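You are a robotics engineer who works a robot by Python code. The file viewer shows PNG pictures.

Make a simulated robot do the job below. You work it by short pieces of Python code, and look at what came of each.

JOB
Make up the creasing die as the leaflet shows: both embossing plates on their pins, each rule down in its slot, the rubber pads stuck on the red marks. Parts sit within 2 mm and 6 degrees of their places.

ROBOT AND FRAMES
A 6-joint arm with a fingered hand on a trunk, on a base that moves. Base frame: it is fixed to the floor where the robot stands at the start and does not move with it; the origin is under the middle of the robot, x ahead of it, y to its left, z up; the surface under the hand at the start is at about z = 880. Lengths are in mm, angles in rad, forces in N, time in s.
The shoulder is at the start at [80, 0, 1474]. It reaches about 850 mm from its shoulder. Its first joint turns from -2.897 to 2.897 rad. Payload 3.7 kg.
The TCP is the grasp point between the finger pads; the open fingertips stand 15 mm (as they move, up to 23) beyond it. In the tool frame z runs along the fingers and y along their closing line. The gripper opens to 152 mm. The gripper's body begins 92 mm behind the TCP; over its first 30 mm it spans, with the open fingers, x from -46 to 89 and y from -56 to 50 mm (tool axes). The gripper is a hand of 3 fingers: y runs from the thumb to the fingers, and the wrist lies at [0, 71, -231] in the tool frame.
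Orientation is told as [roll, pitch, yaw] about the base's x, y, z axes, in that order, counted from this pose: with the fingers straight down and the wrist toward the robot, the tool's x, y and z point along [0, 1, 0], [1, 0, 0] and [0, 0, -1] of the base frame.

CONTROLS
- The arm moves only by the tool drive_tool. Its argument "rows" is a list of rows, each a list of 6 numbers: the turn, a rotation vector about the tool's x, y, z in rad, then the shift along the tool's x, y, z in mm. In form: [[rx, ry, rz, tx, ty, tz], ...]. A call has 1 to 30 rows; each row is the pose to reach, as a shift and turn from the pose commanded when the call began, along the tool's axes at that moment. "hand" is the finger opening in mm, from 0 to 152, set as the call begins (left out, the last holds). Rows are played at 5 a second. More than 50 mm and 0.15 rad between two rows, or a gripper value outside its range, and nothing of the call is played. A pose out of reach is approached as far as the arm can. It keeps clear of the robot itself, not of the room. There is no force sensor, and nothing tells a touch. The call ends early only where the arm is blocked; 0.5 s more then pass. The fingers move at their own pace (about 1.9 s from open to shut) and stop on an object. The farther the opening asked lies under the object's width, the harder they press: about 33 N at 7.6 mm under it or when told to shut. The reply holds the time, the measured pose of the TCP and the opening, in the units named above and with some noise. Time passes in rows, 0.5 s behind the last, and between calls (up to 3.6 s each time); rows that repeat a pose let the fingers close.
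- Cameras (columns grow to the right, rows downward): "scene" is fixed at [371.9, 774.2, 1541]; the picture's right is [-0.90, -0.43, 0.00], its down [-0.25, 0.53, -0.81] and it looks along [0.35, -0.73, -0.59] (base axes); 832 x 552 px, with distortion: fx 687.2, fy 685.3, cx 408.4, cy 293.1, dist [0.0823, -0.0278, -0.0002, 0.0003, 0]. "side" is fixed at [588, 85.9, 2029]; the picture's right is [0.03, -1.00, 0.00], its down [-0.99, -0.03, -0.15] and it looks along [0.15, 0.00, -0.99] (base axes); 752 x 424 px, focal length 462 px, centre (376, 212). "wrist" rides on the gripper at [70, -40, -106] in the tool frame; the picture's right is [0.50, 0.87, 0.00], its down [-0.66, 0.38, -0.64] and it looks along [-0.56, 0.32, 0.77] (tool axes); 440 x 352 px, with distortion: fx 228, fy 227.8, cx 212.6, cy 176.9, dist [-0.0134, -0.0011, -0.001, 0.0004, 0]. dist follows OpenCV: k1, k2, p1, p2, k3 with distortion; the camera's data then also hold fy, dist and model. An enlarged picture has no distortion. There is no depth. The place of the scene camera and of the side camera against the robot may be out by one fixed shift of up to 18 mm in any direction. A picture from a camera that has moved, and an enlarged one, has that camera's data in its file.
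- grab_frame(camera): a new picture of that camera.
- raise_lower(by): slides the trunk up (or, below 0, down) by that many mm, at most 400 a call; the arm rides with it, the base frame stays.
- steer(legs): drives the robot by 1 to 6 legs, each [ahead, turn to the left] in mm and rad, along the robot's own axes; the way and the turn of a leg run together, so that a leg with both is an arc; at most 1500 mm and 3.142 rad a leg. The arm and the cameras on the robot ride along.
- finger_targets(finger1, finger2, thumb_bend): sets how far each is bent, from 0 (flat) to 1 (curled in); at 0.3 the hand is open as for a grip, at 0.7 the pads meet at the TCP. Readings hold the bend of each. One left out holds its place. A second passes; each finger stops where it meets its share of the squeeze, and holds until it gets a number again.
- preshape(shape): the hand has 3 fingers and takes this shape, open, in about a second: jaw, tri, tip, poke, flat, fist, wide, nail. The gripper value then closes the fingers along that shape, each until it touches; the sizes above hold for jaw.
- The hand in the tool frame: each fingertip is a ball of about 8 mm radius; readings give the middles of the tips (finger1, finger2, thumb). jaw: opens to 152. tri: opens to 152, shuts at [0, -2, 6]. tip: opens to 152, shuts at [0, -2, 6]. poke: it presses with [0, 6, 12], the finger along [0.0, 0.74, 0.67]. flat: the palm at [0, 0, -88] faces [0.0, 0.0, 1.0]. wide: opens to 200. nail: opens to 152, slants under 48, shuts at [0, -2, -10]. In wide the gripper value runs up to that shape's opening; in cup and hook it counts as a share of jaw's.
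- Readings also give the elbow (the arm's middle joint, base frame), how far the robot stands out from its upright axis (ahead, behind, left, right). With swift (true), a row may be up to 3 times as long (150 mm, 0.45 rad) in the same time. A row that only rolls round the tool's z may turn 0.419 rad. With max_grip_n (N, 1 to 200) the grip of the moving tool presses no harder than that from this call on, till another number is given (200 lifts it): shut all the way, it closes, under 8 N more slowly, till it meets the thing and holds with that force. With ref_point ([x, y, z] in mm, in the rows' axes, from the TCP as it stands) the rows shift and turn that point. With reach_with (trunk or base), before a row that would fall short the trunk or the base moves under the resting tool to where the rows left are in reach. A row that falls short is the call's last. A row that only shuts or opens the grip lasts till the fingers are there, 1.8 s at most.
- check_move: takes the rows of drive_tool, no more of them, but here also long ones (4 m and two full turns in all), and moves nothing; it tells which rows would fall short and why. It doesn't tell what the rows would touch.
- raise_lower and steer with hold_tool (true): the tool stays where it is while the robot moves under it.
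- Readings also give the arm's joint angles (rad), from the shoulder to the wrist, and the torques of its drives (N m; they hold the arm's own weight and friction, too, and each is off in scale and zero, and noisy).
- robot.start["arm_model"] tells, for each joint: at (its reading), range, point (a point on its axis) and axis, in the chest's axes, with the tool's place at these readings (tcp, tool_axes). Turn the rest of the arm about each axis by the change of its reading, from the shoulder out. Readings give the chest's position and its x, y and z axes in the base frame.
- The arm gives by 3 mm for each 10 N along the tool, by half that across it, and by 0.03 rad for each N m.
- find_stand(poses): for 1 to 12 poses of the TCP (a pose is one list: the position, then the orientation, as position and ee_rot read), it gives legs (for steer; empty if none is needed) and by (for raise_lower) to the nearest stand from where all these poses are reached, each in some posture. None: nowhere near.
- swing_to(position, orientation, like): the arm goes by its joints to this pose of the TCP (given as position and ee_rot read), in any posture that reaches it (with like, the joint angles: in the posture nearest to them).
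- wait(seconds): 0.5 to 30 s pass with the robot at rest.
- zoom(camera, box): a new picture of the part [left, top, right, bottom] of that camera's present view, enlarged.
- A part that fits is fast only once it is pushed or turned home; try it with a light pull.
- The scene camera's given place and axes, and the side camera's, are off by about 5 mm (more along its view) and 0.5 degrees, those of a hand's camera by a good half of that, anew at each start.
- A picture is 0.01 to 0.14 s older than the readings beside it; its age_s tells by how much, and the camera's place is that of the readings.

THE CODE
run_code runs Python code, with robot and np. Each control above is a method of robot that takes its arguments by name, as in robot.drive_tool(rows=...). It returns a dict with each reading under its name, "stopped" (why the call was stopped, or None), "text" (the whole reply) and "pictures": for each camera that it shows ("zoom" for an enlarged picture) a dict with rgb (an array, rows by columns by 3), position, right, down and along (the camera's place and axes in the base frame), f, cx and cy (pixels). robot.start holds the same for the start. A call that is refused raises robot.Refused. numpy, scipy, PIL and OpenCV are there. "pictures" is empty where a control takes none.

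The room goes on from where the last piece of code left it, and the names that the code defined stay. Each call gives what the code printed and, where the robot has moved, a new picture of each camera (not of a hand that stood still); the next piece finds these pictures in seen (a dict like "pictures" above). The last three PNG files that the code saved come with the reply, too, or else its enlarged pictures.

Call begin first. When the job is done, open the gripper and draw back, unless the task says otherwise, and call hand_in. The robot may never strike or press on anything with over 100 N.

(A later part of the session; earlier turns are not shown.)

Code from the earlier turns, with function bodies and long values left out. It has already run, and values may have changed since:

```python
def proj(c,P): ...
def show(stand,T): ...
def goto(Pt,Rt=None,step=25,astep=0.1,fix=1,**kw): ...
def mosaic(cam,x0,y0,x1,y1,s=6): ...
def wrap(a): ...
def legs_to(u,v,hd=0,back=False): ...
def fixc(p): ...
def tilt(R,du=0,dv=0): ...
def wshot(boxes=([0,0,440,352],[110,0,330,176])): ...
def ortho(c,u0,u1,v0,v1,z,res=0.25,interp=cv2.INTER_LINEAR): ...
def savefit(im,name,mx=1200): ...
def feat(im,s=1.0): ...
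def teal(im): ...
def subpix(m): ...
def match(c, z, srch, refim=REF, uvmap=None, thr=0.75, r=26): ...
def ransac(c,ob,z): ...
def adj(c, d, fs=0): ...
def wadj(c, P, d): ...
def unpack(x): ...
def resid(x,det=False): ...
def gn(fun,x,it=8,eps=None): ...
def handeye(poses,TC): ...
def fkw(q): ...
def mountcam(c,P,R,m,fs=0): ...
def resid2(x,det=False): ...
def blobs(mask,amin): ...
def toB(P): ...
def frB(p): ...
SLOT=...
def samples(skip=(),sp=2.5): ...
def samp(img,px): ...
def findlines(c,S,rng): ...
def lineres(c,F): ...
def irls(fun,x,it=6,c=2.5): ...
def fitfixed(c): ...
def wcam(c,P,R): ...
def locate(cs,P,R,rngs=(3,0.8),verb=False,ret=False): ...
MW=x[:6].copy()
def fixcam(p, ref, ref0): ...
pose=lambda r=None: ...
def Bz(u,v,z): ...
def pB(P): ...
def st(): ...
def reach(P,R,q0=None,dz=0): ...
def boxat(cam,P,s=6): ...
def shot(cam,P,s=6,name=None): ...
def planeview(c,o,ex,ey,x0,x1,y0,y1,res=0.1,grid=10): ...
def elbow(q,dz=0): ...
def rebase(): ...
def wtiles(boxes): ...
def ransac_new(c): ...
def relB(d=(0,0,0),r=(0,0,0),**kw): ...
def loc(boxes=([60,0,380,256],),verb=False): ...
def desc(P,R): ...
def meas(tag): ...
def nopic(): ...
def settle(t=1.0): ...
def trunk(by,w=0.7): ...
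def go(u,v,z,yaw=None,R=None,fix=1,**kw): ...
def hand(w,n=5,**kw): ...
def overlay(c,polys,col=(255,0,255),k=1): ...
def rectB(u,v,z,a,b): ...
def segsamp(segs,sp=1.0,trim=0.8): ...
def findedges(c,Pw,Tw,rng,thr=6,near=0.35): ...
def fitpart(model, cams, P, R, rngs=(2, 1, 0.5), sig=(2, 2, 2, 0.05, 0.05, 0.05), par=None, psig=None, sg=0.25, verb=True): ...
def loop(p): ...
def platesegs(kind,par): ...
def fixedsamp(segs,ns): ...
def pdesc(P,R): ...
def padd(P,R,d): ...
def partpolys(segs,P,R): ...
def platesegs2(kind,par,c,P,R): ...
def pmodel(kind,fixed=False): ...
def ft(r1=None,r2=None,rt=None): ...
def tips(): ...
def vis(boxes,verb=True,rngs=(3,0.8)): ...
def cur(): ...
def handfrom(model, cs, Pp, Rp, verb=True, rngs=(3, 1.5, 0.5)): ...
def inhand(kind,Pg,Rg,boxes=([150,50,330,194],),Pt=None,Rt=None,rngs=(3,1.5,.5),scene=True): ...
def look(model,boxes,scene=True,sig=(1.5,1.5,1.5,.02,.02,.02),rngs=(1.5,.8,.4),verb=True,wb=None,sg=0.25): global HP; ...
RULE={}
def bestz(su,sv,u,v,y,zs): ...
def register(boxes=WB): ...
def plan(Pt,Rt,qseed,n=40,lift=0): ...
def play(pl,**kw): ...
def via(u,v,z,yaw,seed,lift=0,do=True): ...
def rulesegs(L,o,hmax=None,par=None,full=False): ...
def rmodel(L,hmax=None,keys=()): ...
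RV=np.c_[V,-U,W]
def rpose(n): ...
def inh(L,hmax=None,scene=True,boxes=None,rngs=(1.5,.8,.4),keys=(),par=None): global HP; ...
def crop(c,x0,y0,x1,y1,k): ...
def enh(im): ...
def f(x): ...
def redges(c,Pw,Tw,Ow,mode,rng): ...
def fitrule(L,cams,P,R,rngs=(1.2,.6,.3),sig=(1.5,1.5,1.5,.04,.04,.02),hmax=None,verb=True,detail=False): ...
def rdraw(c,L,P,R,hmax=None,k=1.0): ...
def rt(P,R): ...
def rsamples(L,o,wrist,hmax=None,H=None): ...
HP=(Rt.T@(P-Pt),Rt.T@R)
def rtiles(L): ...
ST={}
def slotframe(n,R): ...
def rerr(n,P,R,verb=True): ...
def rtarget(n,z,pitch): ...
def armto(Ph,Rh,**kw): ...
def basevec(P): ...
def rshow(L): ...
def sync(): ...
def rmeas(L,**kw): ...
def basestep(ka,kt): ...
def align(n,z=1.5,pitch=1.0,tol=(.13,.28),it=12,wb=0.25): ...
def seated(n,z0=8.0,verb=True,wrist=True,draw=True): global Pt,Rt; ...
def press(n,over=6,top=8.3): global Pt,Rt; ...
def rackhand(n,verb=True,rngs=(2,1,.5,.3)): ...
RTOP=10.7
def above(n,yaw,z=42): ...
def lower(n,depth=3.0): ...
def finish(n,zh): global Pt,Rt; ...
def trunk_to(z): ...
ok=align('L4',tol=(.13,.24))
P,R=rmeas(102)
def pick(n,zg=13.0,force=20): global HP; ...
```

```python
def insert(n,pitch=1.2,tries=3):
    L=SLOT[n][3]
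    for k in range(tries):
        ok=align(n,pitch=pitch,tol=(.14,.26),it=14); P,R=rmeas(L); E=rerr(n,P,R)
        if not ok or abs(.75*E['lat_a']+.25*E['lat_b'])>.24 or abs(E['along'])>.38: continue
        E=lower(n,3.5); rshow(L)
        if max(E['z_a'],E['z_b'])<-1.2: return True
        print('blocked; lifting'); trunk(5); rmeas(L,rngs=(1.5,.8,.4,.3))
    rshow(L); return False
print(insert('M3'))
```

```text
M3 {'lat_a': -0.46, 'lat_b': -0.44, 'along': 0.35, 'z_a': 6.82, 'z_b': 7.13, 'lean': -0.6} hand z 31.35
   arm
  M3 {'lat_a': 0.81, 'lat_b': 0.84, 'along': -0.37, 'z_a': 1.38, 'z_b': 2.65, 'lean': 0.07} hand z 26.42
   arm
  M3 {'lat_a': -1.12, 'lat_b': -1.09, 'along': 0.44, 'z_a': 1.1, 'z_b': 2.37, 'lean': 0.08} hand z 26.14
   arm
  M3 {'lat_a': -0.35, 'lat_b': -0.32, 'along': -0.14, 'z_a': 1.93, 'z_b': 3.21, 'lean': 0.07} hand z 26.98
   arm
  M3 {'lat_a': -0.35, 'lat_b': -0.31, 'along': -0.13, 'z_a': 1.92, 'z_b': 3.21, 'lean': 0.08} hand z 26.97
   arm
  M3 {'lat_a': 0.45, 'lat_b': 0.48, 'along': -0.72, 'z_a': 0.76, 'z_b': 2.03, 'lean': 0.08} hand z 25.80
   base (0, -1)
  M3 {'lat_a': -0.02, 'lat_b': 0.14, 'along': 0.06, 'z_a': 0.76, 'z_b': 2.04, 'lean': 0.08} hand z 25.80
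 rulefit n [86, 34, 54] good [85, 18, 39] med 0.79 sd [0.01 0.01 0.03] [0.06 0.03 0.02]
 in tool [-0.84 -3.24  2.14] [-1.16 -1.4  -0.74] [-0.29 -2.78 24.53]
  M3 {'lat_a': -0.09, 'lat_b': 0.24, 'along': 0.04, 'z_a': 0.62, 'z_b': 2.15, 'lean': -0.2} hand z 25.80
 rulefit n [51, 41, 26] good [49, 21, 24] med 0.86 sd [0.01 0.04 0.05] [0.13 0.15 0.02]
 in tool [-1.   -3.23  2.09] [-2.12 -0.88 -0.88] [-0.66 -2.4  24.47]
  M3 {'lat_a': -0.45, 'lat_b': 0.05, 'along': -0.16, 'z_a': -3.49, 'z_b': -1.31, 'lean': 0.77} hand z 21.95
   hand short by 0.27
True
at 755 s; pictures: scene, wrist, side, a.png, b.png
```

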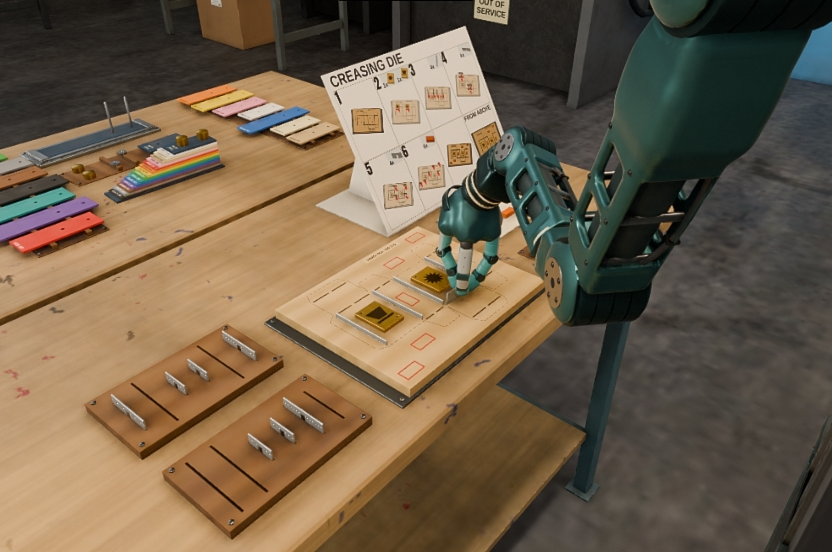

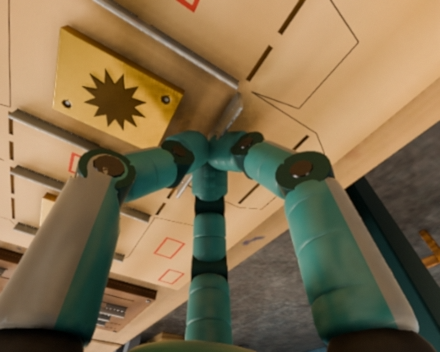

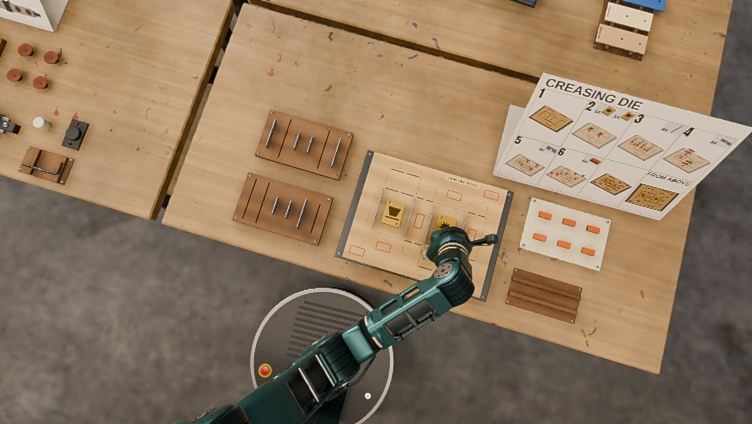

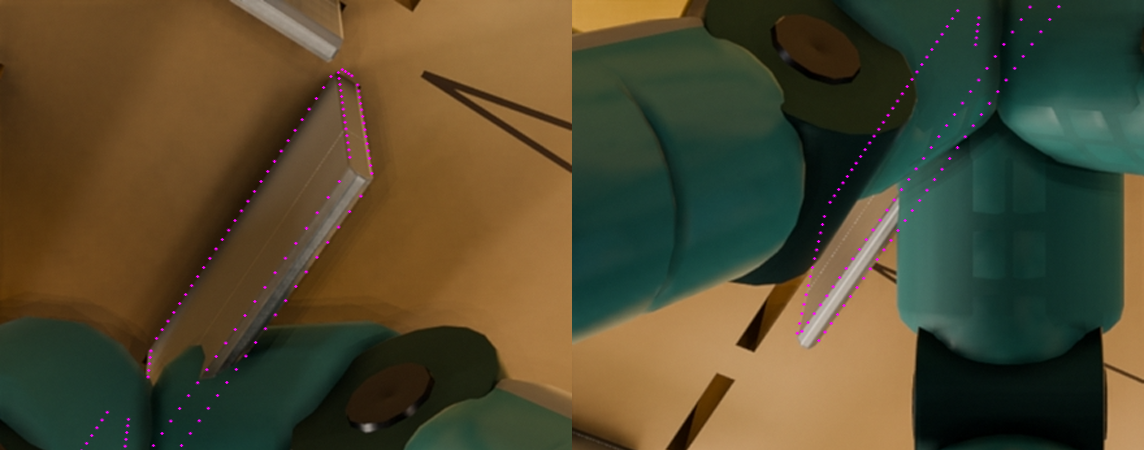

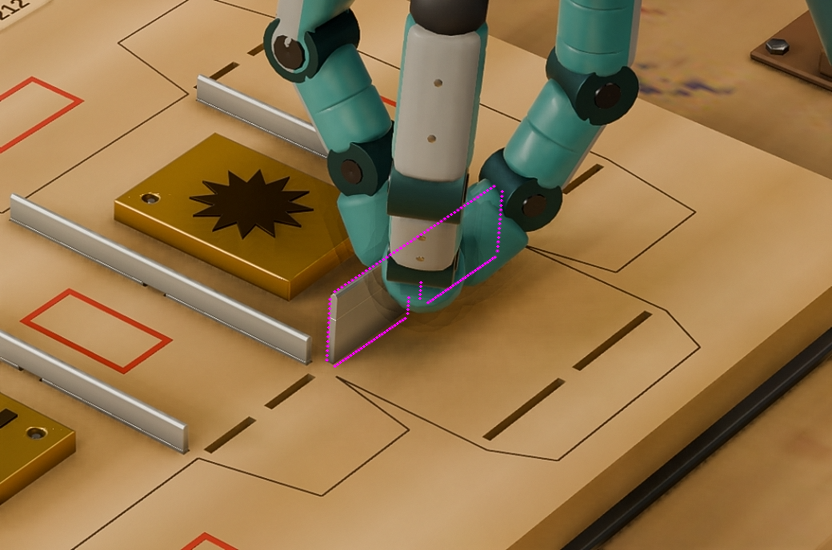

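```python
finish('M3',18.5)
def fetch(rn,sn,zc=None):
    u,v,L=RULE[rn]; su,sv=SLOT[sn][:2]; relB((0,0,60-pB(cur()[0])[2])); settle(.5)
    if v>0:
        via(u+3,0,62,-90,-90,lift=5); trunk_to(zc or 1390); pick(rn); go(u+3,0,62,-90,fix=0); trunk_to(1460)
    else:
        trunk_to(1465); via(u+3,v+15,55,-90,-90,lift=10); pick(rn)
    print(HP[0]); via(su,sv-3,60,180,180,lift=8); above(sn,180,z=44)
fetch('N5','M4'); print(insert('M4'))
```

```text
M3 {'lat_a': -0.07, 'lat_b': 0.33, 'along': 0.12, 'z_a': -6.92, 'z_b': -5.11, 'lean': -0.2} hand z 18.22
 seated M3 [ 39.96 -54.84   8.38] ends 8.37 8.39 good 131 [131, 131, 131]
 press uvz [ 40.85 -47.8   22.3 ] yaw 179.95 tilt [0.05 0.24] [(12.8, 6.2), (12.7, 5.8), (13.0, 6.2)] [-1.48, 4.1, -0.43, 3.24, 0.35, 0.31, -0.19]
 seated M3 [ 40.24 -54.94   8.38] ends 8.39 8.37 good 118 [117, 117, 118]
plan: margin 0.25 max tilt 2.4 end [-0.03  0.23  0.    1.66  0.71 -1.76  1.84]
  hand [-298.6   -64.45   35.6 ] cur [-298.45  -64.79   35.58] good 69
  hand [-298.65  -64.45   27.98] cur [-298.63  -64.73   27.52] good 84
  hand [-298.11  -64.75   13.29] cur [-297.91  -65.76   12.84] good 66
[(6.2, 5.1), (5.6, 5.2), (10.4, 7.0)]
[(6.2, 5.1), (5.6, 5.2), (10.4, 7.0)]
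[-0.2442 -3.8723  2.3079]
plan: margin 0.26 max tilt 1.9 end [ 0.84  0.14  0.    1.82  0.47 -1.44  2.43]
 multi [134, 134, 135, 134, 134]
 rulefit n [89, 39, 53] good [74, 19, 42] med 0.82 sd [0.01 0.01 0.03] [0.06 0.04 0.02]
 in tool [-0.34 -3.93  0.36] [-1.44 -0.16  0.07] [-0.27 -3.36 22.75]
  M4 {'lat_a': 0.3, 'lat_b': -0.31, 'along': 0.43, 'z_a': 20.98, 'z_b': 20.85, 'lean': 1.65} hand z 43.68
 rulefit n [90, 40, 53] good [82, 23, 52] med 0.62 sd [0.01 0.01 0.03] [0.06 0.03 0.02]
 in tool [-0.26 -3.77  0.98] [-1.44  0.37 -0.03] [-0.41 -3.21 23.37]
  M4 {'lat_a': -1.39, 'lat_b': -1.48, 'along': -0.0, 'z_a': 5.6, 'z_b': 7.14, 'lean': 0.09} hand z 29.66
  M4 {'lat_a': -1.38, 'lat_b': -1.47, 'along': 0.01, 'z_a': 5.63, 'z_b': 7.18, 'lean': 0.09} hand z 29.69
   arm
  M4 {'lat_a': -0.01, 'lat_b': -0.1, 'along': 0.19, 'z_a': 1.43, 'z_b': 2.97, 'lean': 0.01} hand z 25.48
 rulefit n [90, 40, 53] good [85, 24, 41] med 0.85 sd [0.01 0.01 0.03] [0.06 0.03 0.02]
 in tool [-0.24 -3.81  0.96] [-1.56  0.16 -0.02] [-0.3  -3.2  23.35]
  M4 {'lat_a': -0.01, 'lat_b': -0.11, 'along': 0.29, 'z_a': 1.56, 'z_b': 2.83, 'lean': 0.13} hand z 25.45
 rulefit n [53, 41, 26] good [50, 23, 25] med 0.87 sd [0.01 0.03 0.04] [0.11 0.12 0.02]
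 in tool [-0.89 -3.87  0.67] [-1.78 -4.22  0.11] [ 0.76 -3.18 23.  ]
  M4 {'lat_a': 0.09, 'lat_b': -0.14, 'along': 0.42, 'z_a': -0.26, 'z_b': -4.53, 'lean': 0.26} hand z 20.52
   hand short by 0.13
blocked; lifting
 rulefit n [86, 40, 53] good [77, 22, 42] med 0.72 sd [0.01 0.01 0.03] [0.06 0.03 0.02]
 in tool [-0.35 -3.78  1.01] [-1.42 -0.55  0.11] [-0.14 -3.22 23.4 ]
  M4 {'lat_a': 0.9, 'lat_b': 0.65, 'along': 0.61, 'z_a': 1.39, 'z_b': 1.78, 'lean': -0.01} hand z 24.89
   arm
  M4 {'lat_a': 0.1, 'lat_b': 0.47, 'along': -0.39, 'z_a': 2.26, 'z_b': 3.51, 'lean': -0.16} hand z 26.17
   arm
  M4 {'lat_a': -0.19, 'lat_b': 0.18, 'along': 0.18, 'z_a': 1.77, 'z_b': 2.95, 'lean': -0.08} hand z 25.66
 rulefit n [92, 39, 52] good [87, 28, 45] med 0.86 sd [0.01 0.01 0.03] [0.06 0.03 0.02]
 in tool [-0.41 -3.72  1.35] [-1.49 -0.58  0.08] [-0.19 -3.14 23.74]
  M4 {'lat_a': -0.29, 'lat_b': 0.12, 'along': 0.1, 'z_a': 1.37, 'z_b': 2.53, 'lean': -0.01} hand z 25.59
 rulefit n [54, 41, 25] good [52, 30, 23] med 0.64 sd [0.01 0.04 0.06] [0.14 0.12 0.02]
 in tool [-0.64 -3.66  1.48] [-2.74  0.24 -0.1 ] [-0.74 -2.59 23.85]
  M4 {'lat_a': -0.83, 'lat_b': -0.19, 'along': -0.22, 'z_a': -3.81, 'z_b': -1.49, 'lean': 1.19} hand z 21.09
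   hand short by 0.38
True
at 804 s; pictures: scene, wrist, side, c.png, a.png, b.png
```

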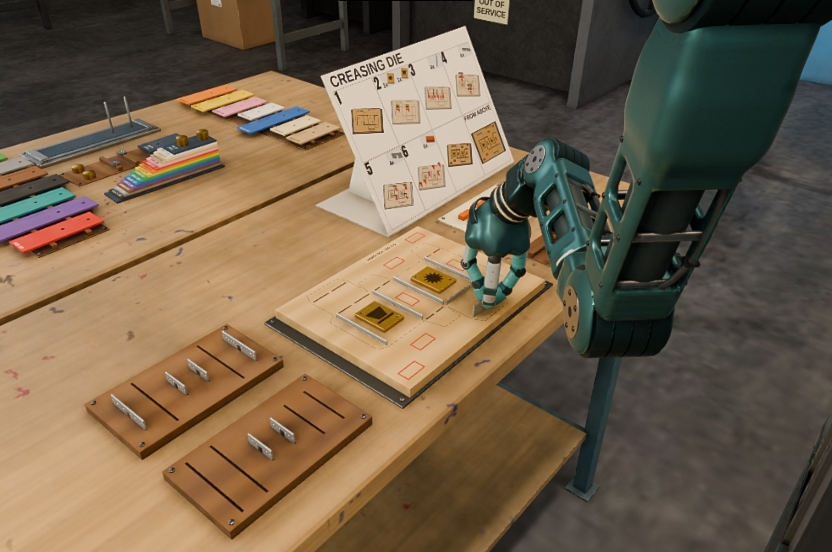

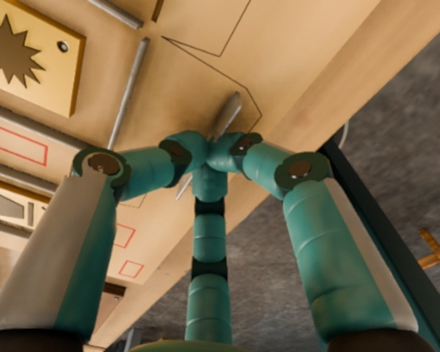

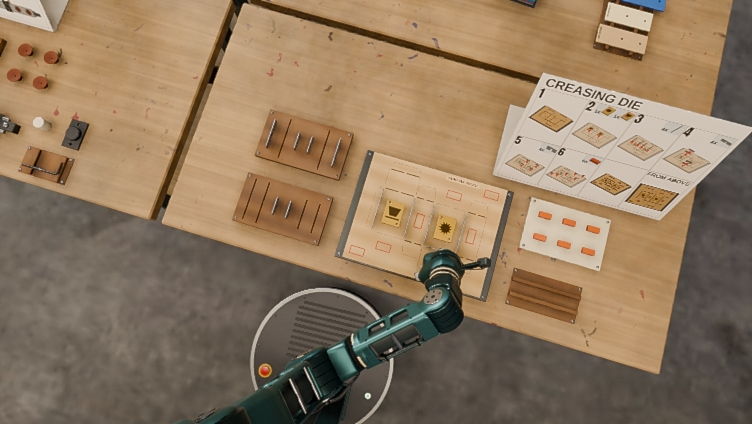

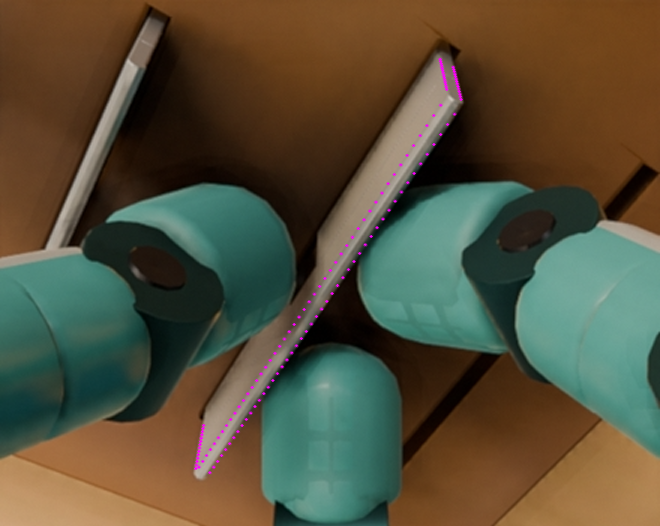

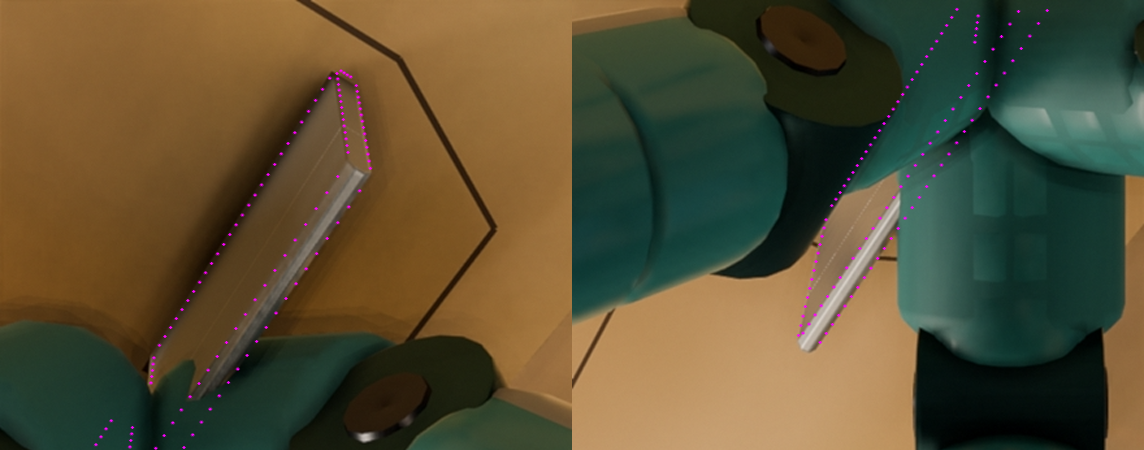

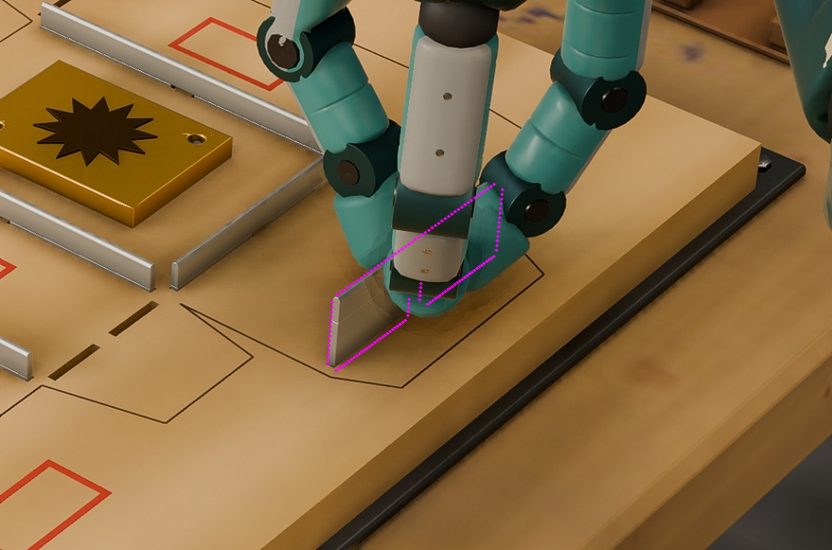

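```python
finish('M4',18)
_rerr=rerr
def rerr(n,P,R,verb=True):
    E=_rerr(n,P,R,verb); E['along']+=0.1; return E
fetch('F6','M2',1410); print(insert('M2'))
```

```text
M4 {'lat_a': -0.67, 'lat_b': -0.35, 'along': -0.05, 'z_a': -6.66, 'z_b': -5.09, 'lean': 1.2} hand z 17.24
 seated M4 [  39.85 -105.1     8.4 ] ends 8.39 8.40 good 125 [122, 125, 125]
 press uvz [ 39.79 -97.62  22.72] yaw -179.64 tilt [ 0.03 -0.06] [(12.9, 5.6), (12.6, 5.2), (13.3, 6.2)] [-1.33, 3.09, -0.82, 2.68, 0.09, 0.7, -0.35]
 seated M4 [  39.8  -105.16    8.4 ] ends 8.40 8.40 good 105 [102, 105, 104]
plan: margin 0.2 max tilt 2.8 end [ 0.06  0.38  0.    1.49  0.72 -1.8   1.76]
  hand [-265.    106.21   35.54] cur [-264.64  105.82   35.8 ] good 76
  hand [-263.41  106.09   28.04] cur [-263.36  105.73   28.32] good 79
  hand [-264.44  105.17   28.54] cur [-264.48  105.25   28.63] good 81
  hand [-264.75  105.84   14.43] cur [-264.12  105.28   13.05] good 59
  hand [-264.79  105.89   13.51] cur [-264.05  105.48   11.95] good 59
[(6.4, 4.5), (7.2, 4.7), (10.0, 6.2)]
[(6.4, 4.5), (7.2, 4.7), (10.0, 6.2)]
[-0.8758 -3.2011  2.5211]
plan: margin 0.13 max tilt 7.1 end [ 0.32  0.36  0.    1.49  0.18 -1.18  2.87]
 multi [145, 145, 145, 145, 144]
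 rulefit n [85, 40, 54] good [79, 24, 42] med 0.96 sd [0.01 0.01 0.02] [0.06 0.03 0.02]
 in tool [-0.78 -3.89  0.65] [-1.43 -1.48  0.13] [-0.2  -3.34 23.04]
  M2 {'lat_a': 0.56, 'lat_b': -0.02, 'along': 0.66, 'z_a': 22.4, 'z_b': 20.47, 'lean': 1.37} hand z 44.47
 rulefit n [85, 39, 54] good [73, 27, 46] med 0.89 sd [0.01 0.01 0.02] [0.06 0.03 0.01]
 in tool [-0.68 -3.71  1.39] [-1.41 -0.67 -0.05] [-0.42 -3.16 23.78]
  M2 {'lat_a': -0.35, 'lat_b': -0.12, 'along': 0.58, 'z_a': 4.63, 'z_b': 6.88, 'lean': 0.05} hand z 29.42
  M2 {'lat_a': -0.36, 'lat_b': -0.13, 'along': 0.58, 'z_a': 4.63, 'z_b': 6.88, 'lean': 0.04} hand z 29.41
   arm
  M2 {'lat_a': 0.28, 'lat_b': 0.52, 'along': -0.48, 'z_a': 1.2, 'z_b': 2.99, 'lean': -0.23} hand z 25.75
   arm
  M2 {'lat_a': 0.45, 'lat_b': 0.7, 'along': -0.39, 'z_a': 2.05, 'z_b': 3.83, 'lean': -0.24} hand z 26.59
   base (-1.2, 0)
  M2 {'lat_a': -0.44, 'lat_b': -0.2, 'along': -0.35, 'z_a': 1.92, 'z_b': 3.71, 'lean': -0.23} hand z 26.47
   arm
  M2 {'lat_a': -0.45, 'lat_b': -0.2, 'along': -0.27, 'z_a': 1.85, 'z_b': 3.64, 'lean': -0.24} hand z 26.40
   arm
  M2 {'lat_a': -0.37, 'lat_b': -0.13, 'along': -0.24, 'z_a': 0.7, 'z_b': 2.5, 'lean': -0.23} hand z 25.25
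   arm
  M2 {'lat_a': 0.43, 'lat_b': 0.67, 'along': -0.82, 'z_a': 0.53, 'z_b': 2.3, 'lean': -0.23} hand z 25.07
   arm
  M2 {'lat_a': -0.33, 'lat_b': -0.09, 'along': -0.15, 'z_a': 1.71, 'z_b': 3.49, 'lean': -0.23} hand z 26.25
   arm
  M2 {'lat_a': 0.45, 'lat_b': 0.7, 'along': 0.05, 'z_a': 2.03, 'z_b': 3.83, 'lean': -0.23} hand z 26.58
   base (-1.2, 0)
  M2 {'lat_a': -0.38, 'lat_b': -0.14, 'along': 0.11, 'z_a': 1.98, 'z_b': 3.76, 'lean': -0.22} hand z 26.52
   arm
  M2 {'lat_a': -1.34, 'lat_b': -1.1, 'along': 0.83, 'z_a': 1.93, 'z_b': 3.73, 'lean': -0.23} hand z 26.49
   base (2.1, 1)
  M2 {'lat_a': -0.13, 'lat_b': -0.01, 'along': -0.17, 'z_a': 2.01, 'z_b': 3.79, 'lean': -0.23} hand z 26.55
 rulefit n [84, 39, 54] good [75, 30, 43] med 0.71 sd [0.01 0.01 0.03] [0.06 0.03 0.01]
 in tool [-0.62 -3.8   1.08] [-1.36 -0.94 -0.04] [-0.25 -3.27 23.47]
  M2 {'lat_a': -0.03, 'lat_b': 0.09, 'along': 0.01, 'z_a': 2.49, 'z_b': 3.93, 'lean': -0.29} hand z 26.55
 rulefit n [43, 40, 26] good [36, 34, 26] med 0.51 sd [0.01 0.02 0.04] [0.09 0.13 0.02]
 in tool [-0.67 -3.77  1.16] [-1.51 -0.64 -0.14] [-0.42 -3.18 23.55]
  M2 {'lat_a': 0.18, 'lat_b': 0.41, 'along': -0.04, 'z_a': -3.68, 'z_b': -1.86, 'lean': -0.14} hand z 20.65
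   hand short by 0.09
True
at 873 s; pictures: scene, wrist, side, c.png, a.png, b.png
```

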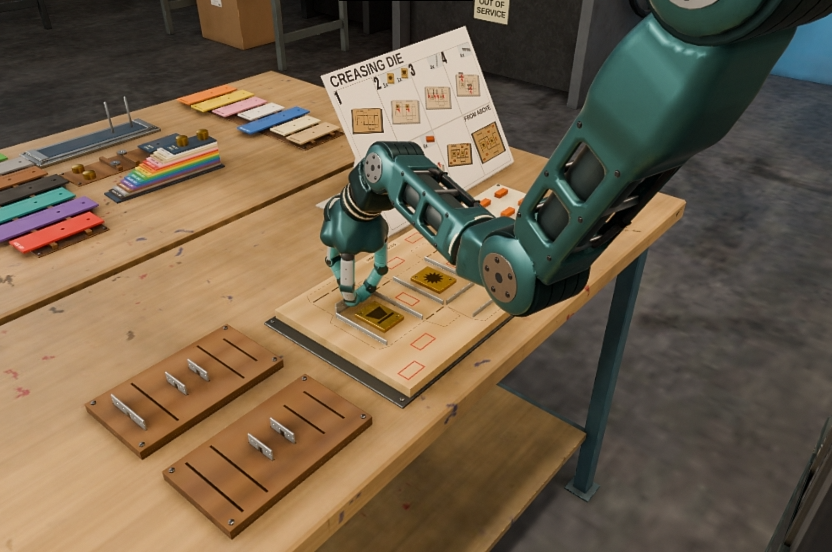

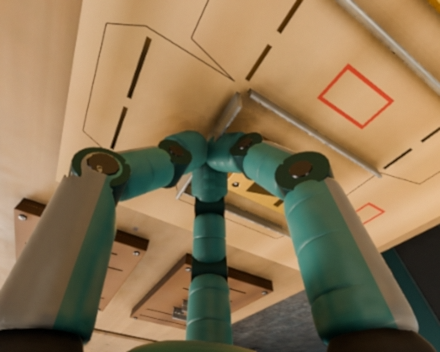

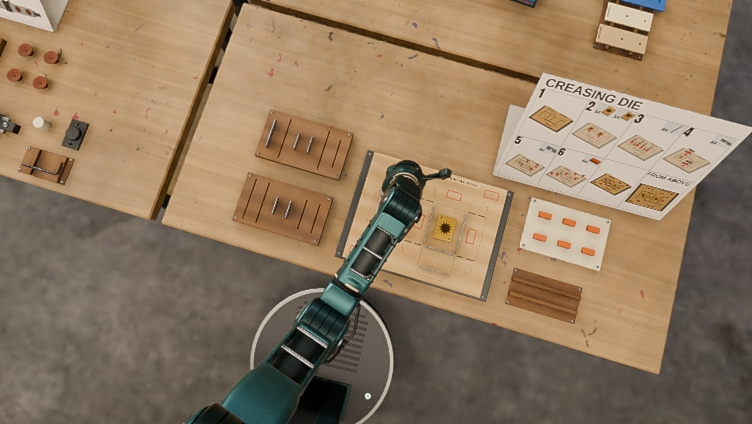

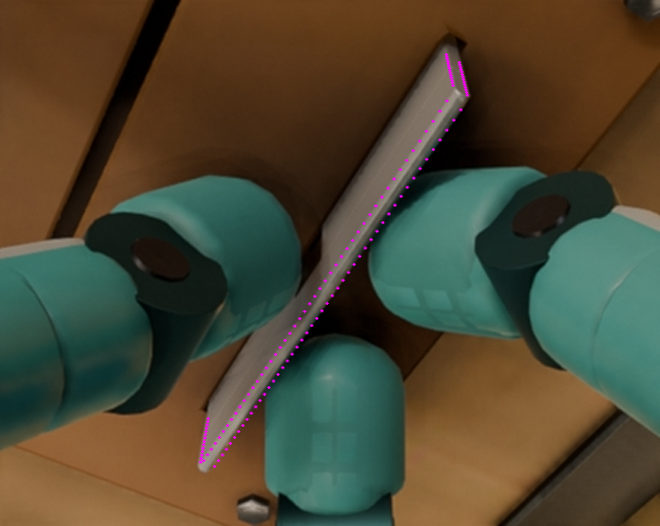

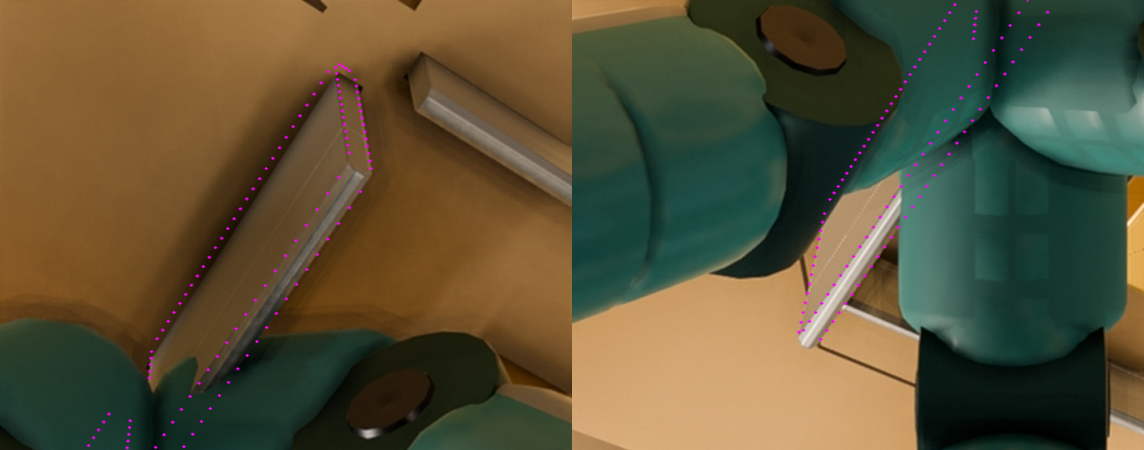

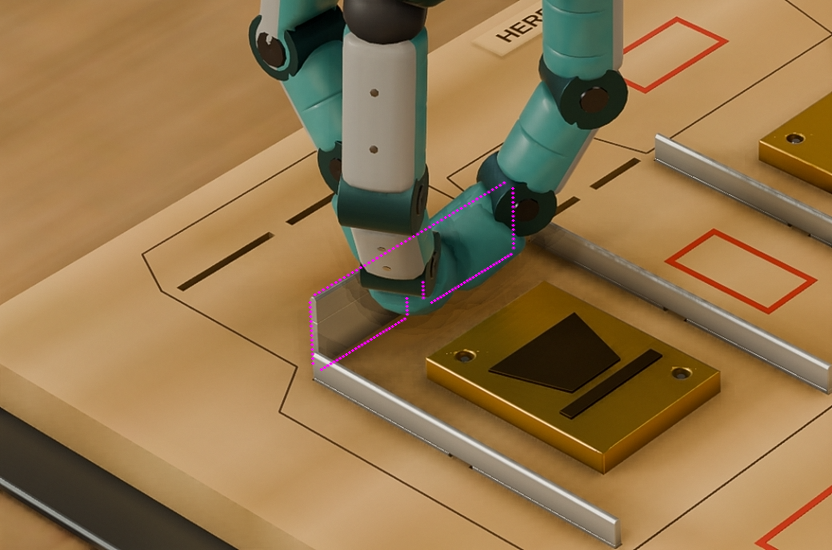

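```python
finish('M2',18)
fetch('F1','M1',1370); print(insert('M1'))
```

```text
M2 {'lat_a': 0.06, 'lat_b': 0.35, 'along': -0.06, 'z_a': -6.62, 'z_b': -4.56, 'lean': 0.04} hand z 17.86
 seated M2 [-89.71  54.92   8.33] ends 8.37 8.29 good 118 [118, 118, 118]
 press uvz [-89.96  63.43  22.54] yaw 179.93 tilt [-0.04  0.22] [(12.1, 5.8), (13.1, 5.8), (13.2, 5.9)] [-1.29, 5.71, -0.59, 3.54, 0.0, 0.55, -0.32]
 seated M2 [-89.84  54.95   8.36] ends 8.39 8.32 good 111 [110, 111, 111]
plan: margin 0.17 max tilt 4.0 end [-0.32  0.48  0.    1.32  0.64 -1.52  2.01]
  hand [-435.43  106.51   37.95] cur [-434.66  105.96   36.27] good 53
  hand [-433.71  105.79   26.29] cur [-433.18  104.54   24.49] good 61
  hand [-434.65  105.4    27.69] cur [-433.98  104.21   25.91] good 64
  hand [-434.32  104.52   12.15] cur [-434.03  104.29   11.99] good 57
[(7.1, 4.6), (6.1, 4.4), (9.5, 6.2)]
[(7.1, 4.6), (6.1, 4.4), (9.5, 6.2)]
[ 0.5043 -3.6691  1.1718]
plan: margin 0.12 max tilt 4.2 end [ 0.29  0.52  0.    1.21  0.17 -1.06  2.88]
 multi [130, 132, 134, 131, 131]
 rulefit n [91, 37, 52] good [71, 15, 43] med 1.08 sd [0.01 0.01 0.02] [0.04 0.03 0.02]
 in tool [-0.33 -3.13  2.59] [-1.28 -0.1  -0.11] [-0.29 -2.63 24.98]
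  M1 {'lat_a': -1.04, 'lat_b': -1.05, 'along': -1.02, 'z_a': 19.51, 'z_b': 19.45, 'lean': 1.19} hand z 44.46
 rulefit n [91, 38, 39] good [80, 23, 34] med 0.82 sd [0.01 0.01 0.02] [0.07 0.03 0.02]
 in tool [ 0.24 -3.77  0.6 ] [-1.41 -0.3   0.01] [ 0.36 -3.22 22.99]
  M1 {'lat_a': 0.66, 'lat_b': 0.44, 'along': 0.51, 'z_a': 7.93, 'z_b': 8.59, 'lean': 0.32} hand z 31.18
  M1 {'lat_a': 0.66, 'lat_b': 0.44, 'along': 0.51, 'z_a': 7.92, 'z_b': 8.58, 'lean': 0.32} hand z 31.18
   arm
  M1 {'lat_a': -0.29, 'lat_b': -0.11, 'along': 0.03, 'z_a': 0.93, 'z_b': 2.69, 'lean': 0.02} hand z 24.72
   arm
  M1 {'lat_a': -0.93, 'lat_b': -0.75, 'along': -0.72, 'z_a': 0.75, 'z_b': 2.54, 'lean': 0.05} hand z 24.55
   arm
  M1 {'lat_a': -0.11, 'lat_b': 0.07, 'along': -1.33, 'z_a': 2.56, 'z_b': 4.33, 'lean': 0.05} hand z 26.35
   arm
  M1 {'lat_a': -0.22, 'lat_b': -0.04, 'along': 0.11, 'z_a': 1.32, 'z_b': 3.09, 'lean': 0.07} hand z 25.12
   arm
  M1 {'lat_a': -0.19, 'lat_b': -0.02, 'along': -1.48, 'z_a': -0.06, 'z_b': 1.71, 'lean': 0.03} hand z 23.73
   arm
  M1 {'lat_a': -0.33, 'lat_b': -0.16, 'along': 0.48, 'z_a': 1.54, 'z_b': 2.86, 'lean': -0.25} hand z 25.09
   arm
  M1 {'lat_a': -0.21, 'lat_b': -0.04, 'along': -0.9, 'z_a': 1.4, 'z_b': 2.71, 'lean': -0.31} hand z 24.94
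   arm
  M1 {'lat_a': 0.9, 'lat_b': 1.06, 'along': 0.25, 'z_a': 1.64, 'z_b': 2.95, 'lean': -0.25} hand z 25.18
   arm
  M1 {'lat_a': 0.95, 'lat_b': 1.11, 'along': 0.29, 'z_a': 2.44, 'z_b': 3.74, 'lean': -0.26} hand z 25.98
   arm
  M1 {'lat_a': -0.36, 'lat_b': -0.18, 'along': 0.23, 'z_a': 1.3, 'z_b': 2.62, 'lean': -0.27} hand z 24.84
   arm
  M1 {'lat_a': 0.47, 'lat_b': 0.64, 'along': -0.39, 'z_a': 2.1, 'z_b': 3.43, 'lean': -0.25} hand z 25.65
   arm
  M1 {'lat_a': 0.54, 'lat_b': 0.71, 'along': -0.35, 'z_a': 0.97, 'z_b': 2.26, 'lean': -0.3} hand z 24.50
   base (-1.2, 0)
  M1 {'lat_a': -0.32, 'lat_b': -0.16, 'along': -0.31, 'z_a': 0.85, 'z_b': 2.16, 'lean': -0.29} hand z 24.39
 rulefit n [89, 40, 47] good [87, 24, 46] med 0.56 sd [0.01 0.01 0.03] [0.06 0.03 0.02]
 in tool [ 0.36 -3.83  0.44] [-1.41 -0.25 -0.06] [ 0.46 -3.27 22.84]
  M1 {'lat_a': -0.32, 'lat_b': -0.06, 'along': -0.2, 'z_a': 0.97, 'z_b': 2.35, 'lean': -0.28} hand z 24.39
  M1 {'lat_a': -0.32, 'lat_b': -0.06, 'along': -0.2, 'z_a': 0.96, 'z_b': 2.34, 'lean': -0.28} hand z 24.39
   arm
  M1 {'lat_a': -0.53, 'lat_b': -0.26, 'along': -0.16, 'z_a': 1.92, 'z_b': 3.29, 'lean': -0.29} hand z 25.34
   base (1.2, 0)
  M1 {'lat_a': 0.37, 'lat_b': 0.63, 'along': -0.2, 'z_a': 2.04, 'z_b': 3.42, 'lean': -0.3} hand z 25.47
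   arm
  M1 {'lat_a': 0.72, 'lat_b': 0.98, 'along': -0.18, 'z_a': 0.71, 'z_b': 2.1, 'lean': -0.26} hand z 24.14
   arm
  M1 {'lat_a': 0.69, 'lat_b': 0.96, 'along': -0.15, 'z_a': 1.49, 'z_b': 2.88, 'lean': -0.23} hand z 24.92
   arm
  M1 {'lat_a': 0.0, 'lat_b': 0.27, 'along': 0.53, 'z_a': 2.33, 'z_b': 3.73, 'lean': -0.28} hand z 25.77
   arm
  M1 {'lat_a': -0.09, 'lat_b': 0.18, 'along': 0.33, 'z_a': 1.71, 'z_b': 3.1, 'lean': -0.29} hand z 25.14
   arm
  M1 {'lat_a': -0.67, 'lat_b': -0.4, 'along': -0.4, 'z_a': 1.5, 'z_b': 2.89, 'lean': -0.25} hand z 24.93
   arm
  M1 {'lat_a': 0.37, 'lat_b': 0.63, 'along': 0.13, 'z_a': 1.17, 'z_b': 2.54, 'lean': -0.31} hand z 24.59
   arm
  M1 {'lat_a': -0.01, 'lat_b': 0.26, 'along': -1.27, 'z_a': 2.56, 'z_b': 3.95, 'lean': -0.3} hand z 25.99
   arm
  M1 {'lat_a': -0.76, 'lat_b': -0.49, 'along': 0.84, 'z_a': 1.43, 'z_b': 2.82, 'lean': -0.26} hand z 24.86
   base (1.2, 1)
  M1 {'lat_a': 0.32, 'lat_b': 0.46, 'along': -0.33, 'z_a': 1.45, 'z_b': 2.82, 'lean': -0.27} hand z 24.88
   arm
  M1 {'lat_a': -0.75, 'lat_b': -0.62, 'along': -0.42, 'z_a': 2.18, 'z_b': 3.56, 'lean': -0.29} hand z 25.61
   arm
  M1 {'lat_a': 1.39, 'lat_b': 1.52, 'along': 0.54, 'z_a': 0.12, 'z_b': 1.49, 'lean': -0.26} hand z 23.54
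 rulefit n [88, 40, 46] good [77, 26, 45] med 0.64 sd [0.01 0.02 0.03] [0.06 0.03 0.02]
 in tool [ 0.22 -3.83  0.35] [-1.35 -0.92  0.  ] [ 0.58 -3.3  22.74]
  M1 {'lat_a': 1.45, 'lat_b': 1.51, 'along': 0.66, 'z_a': 0.64, 'z_b': 1.17, 'lean': -0.33} hand z 23.55
  M1 {'lat_a': 1.45, 'lat_b': 1.51, 'along': 0.66, 'z_a': 0.64, 'z_b': 1.17, 'lean': -0.33} hand z 23.54
   arm
  M1 {'lat_a': -0.49, 'lat_b': -0.46, 'along': -0.62, 'z_a': 1.12, 'z_b': 2.83, 'lean': -0.15} hand z 24.62
   arm
  M1 {'lat_a': 0.3, 'lat_b': 0.32, 'along': 0.2, 'z_a': 2.32, 'z_b': 4.01, 'lean': -0.1} hand z 25.81
   arm
  M1 {'lat_a': -0.29, 'lat_b': -0.27, 'along': -0.48, 'z_a': 2.21, 'z_b': 3.92, 'lean': -0.18} hand z 25.71
   arm
  M1 {'lat_a': 0.68, 'lat_b': 0.71, 'along': 0.65, 'z_a': 1.75, 'z_b': 3.45, 'lean': -0.11} hand z 25.25
   arm
  M1 {'lat_a': 0.81, 'lat_b': 0.84, 'along': -0.71, 'z_a': 1.55, 'z_b': 3.29, 'lean': -0.13} hand z 25.07
   arm
  M1 {'lat_a': 0.1, 'lat_b': 0.12, 'along': -0.0, 'z_a': 1.34, 'z_b': 3.03, 'lean': -0.11} hand z 24.83
 rulefit n [85, 37, 43] good [80, 21, 32] med 1.02 sd [0.01 0.01 0.03] [0.06 0.03 0.02]
 in tool [ 0.17 -3.72  0.9 ] [-1.36 -1.03 -0.03] [ 0.57 -3.18 23.29]
  M1 {'lat_a': -0.03, 'lat_b': 0.04, 'along': -0.04, 'z_a': 0.84, 'z_b': 2.4, 'lean': -0.1} hand z 24.83
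 rulefit n [54, 41, 25] good [50, 26, 24] med 0.71 sd [0.01 0.02 0.04] [0.1  0.12 0.02]
 in tool [ 0.35 -3.88  0.29] [-1.47 -0.37 -0.11] [ 0.49 -3.3  22.68]
  M1 {'lat_a': -0.19, 'lat_b': -0.03, 'along': -0.51, 'z_a': -3.71, 'z_b': -1.32, 'lean': 0.04} hand z 20.08
   hand short by -0.41
True
at 975 s; pictures: scene, wrist, side, c.png, a.png, b.png
```

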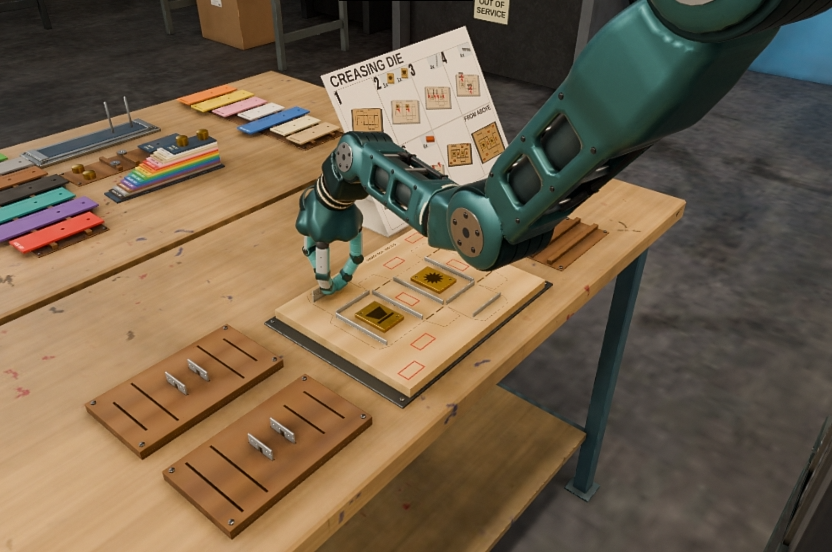

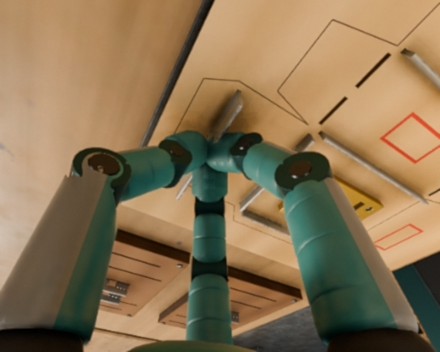

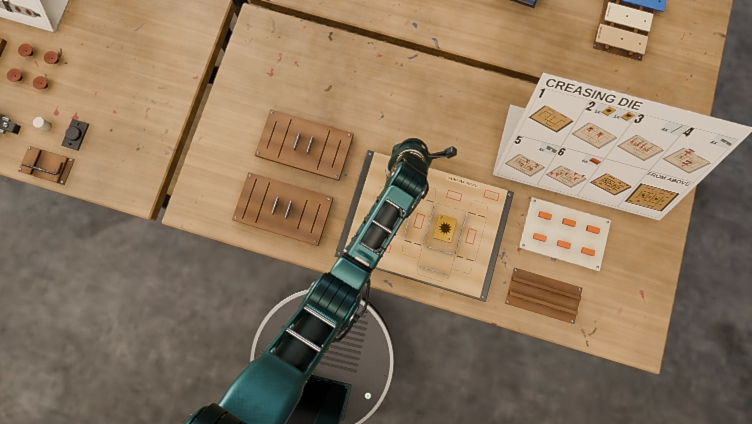

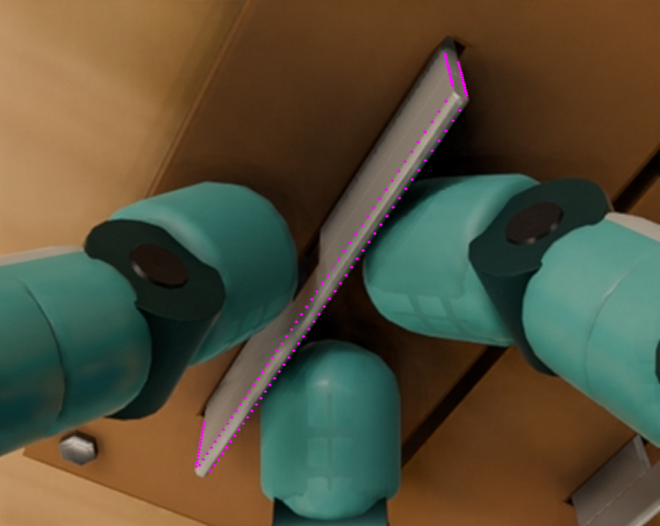

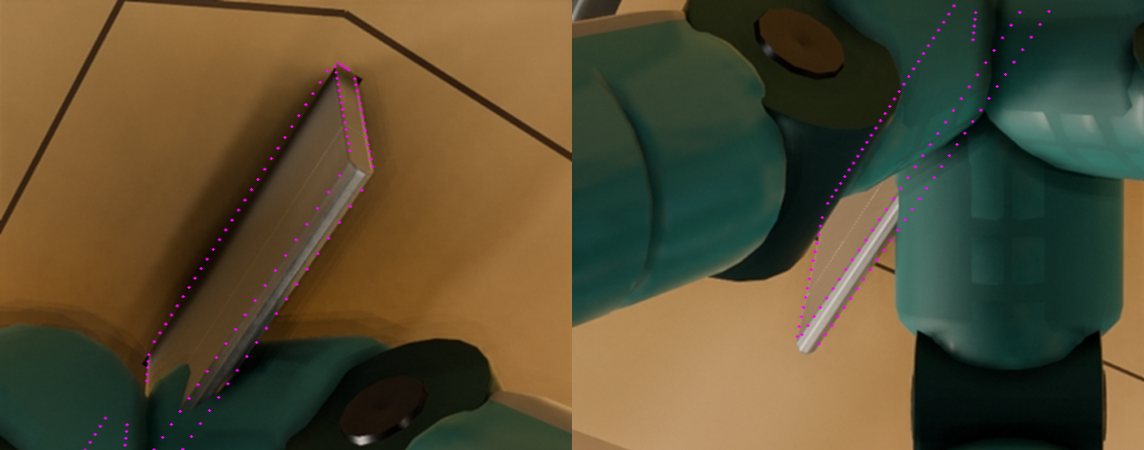

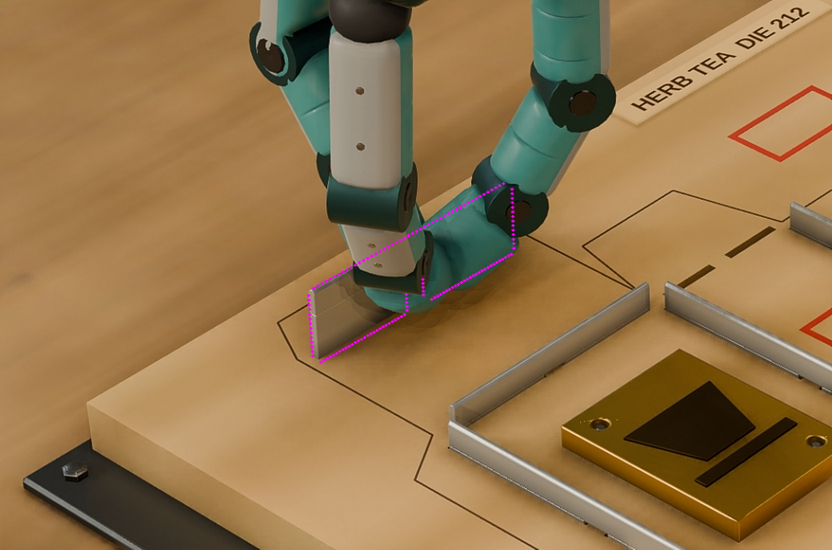

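```python
finish('M1',17.5)
AH={0:[],2.1:[1.05],-2.1:[-1.05],3.3:[2.3],-3.3:[-2.3],1.7:[-1.05,2.3],-1.7:[1.05,-2.3]}
def rtiles(L):
    c=dict(robot.start['pictures']['wrist']); c=mountcam(c,np.zeros(3),np.eye(3),MW); out=[]
    for e,wd in ((1,90 if L>50 else 74),(-1,90 if L>50 else 74)):
        x,y=proj(c,HP[0]+HP[1]@np.array([e*np.sign(HP[1][0,0])*(L/2-(10 if L>50 else 4)),0,-9]))[0]; out.append([x-wd/2,y-wd*.4,x+wd/2,y+wd*.4])
    return out
fetch('N4','S4')
```

```text
M1 {'lat_a': -0.05, 'lat_b': 0.11, 'along': -0.42, 'z_a': -5.74, 'z_b': -3.32, 'lean': -0.09} hand z 18.12
 seated M1 [-89.94 104.91   8.43] ends 8.43 8.42 good 122 [122, 122, 122]
 press uvz [-90.64 113.39  22.53] yaw 179.96 tilt [ 0.36 -0.13] [(12.5, 6.4), (12.9, 6.5), (13.2, 6.9)] [-1.77, 9.47, -1.01, 4.54, 0.04, 0.7, -0.36]
 seated M1 [-89.79 104.86   8.46] ends 8.40 8.51 good 110 [107, 107, 110]
plan: margin 0.2 max tilt 5.6 end [-0.11  0.24  0.    1.65  0.69 -1.7   1.91]
  hand [-332.56  -65.42   36.71] cur [-332.6   -65.19   36.2 ] good 46
  hand [-332.39  -65.42   26.7 ] cur [-332.73  -65.25   27.  ] good 57
  hand [-332.87  -64.79   14.83] cur [-332.77  -65.23   12.4 ] good 49
  hand [-332.65  -65.24   13.28] cur [-332.61  -65.28   10.85] good 44
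[(6.9, 4.9), (6.5, 5.5), (10.3, 6.6)]
[(6.9, 4.9), (6.5, 5.5), (10.3, 6.6)]
[ 0.2377 -3.3518  2.2696]
plan: margin 0.31 max tilt 1.3 end [ 0.87  0.38  0.    1.48  0.49 -1.36  2.35]
 multi [93, 93, 93, 93, 92]
 rulefit n [60, 12, 28] good [57, 10, 25] med 0.53 sd [0.01 0.02 0.03] [0.11 0.04 0.03]
 in tool [ 1.05 -3.92  0.06] [-1.47  0.39 -0.32] [ 0.9  -3.34 22.45]
  S4 {'lat_a': 0.03, 'lat_b': -0.0, 'along': -0.32, 'z_a': 22.07, 'z_b': 22.78, 'lean': 1.34} hand z 44.87
 rulefit n [60, 10, 32] good [56, 9, 29] med 0.54 sd [0.01 0.03 0.03] [0.12 0.05 0.03]
 in tool [ 0.91 -3.77  0.82] [-1.43  0.51 -0.46] [ 0.71 -3.21 23.21]
  S4 {'lat_a': 1.79, 'lat_b': 1.84, 'along': -0.3, 'z_a': 5.31, 'z_b': 6.15, 'lean': 0.14} hand z 28.87
at 1016 s; pictures: scene, wrist, side, c.png, a.png, b.png
```

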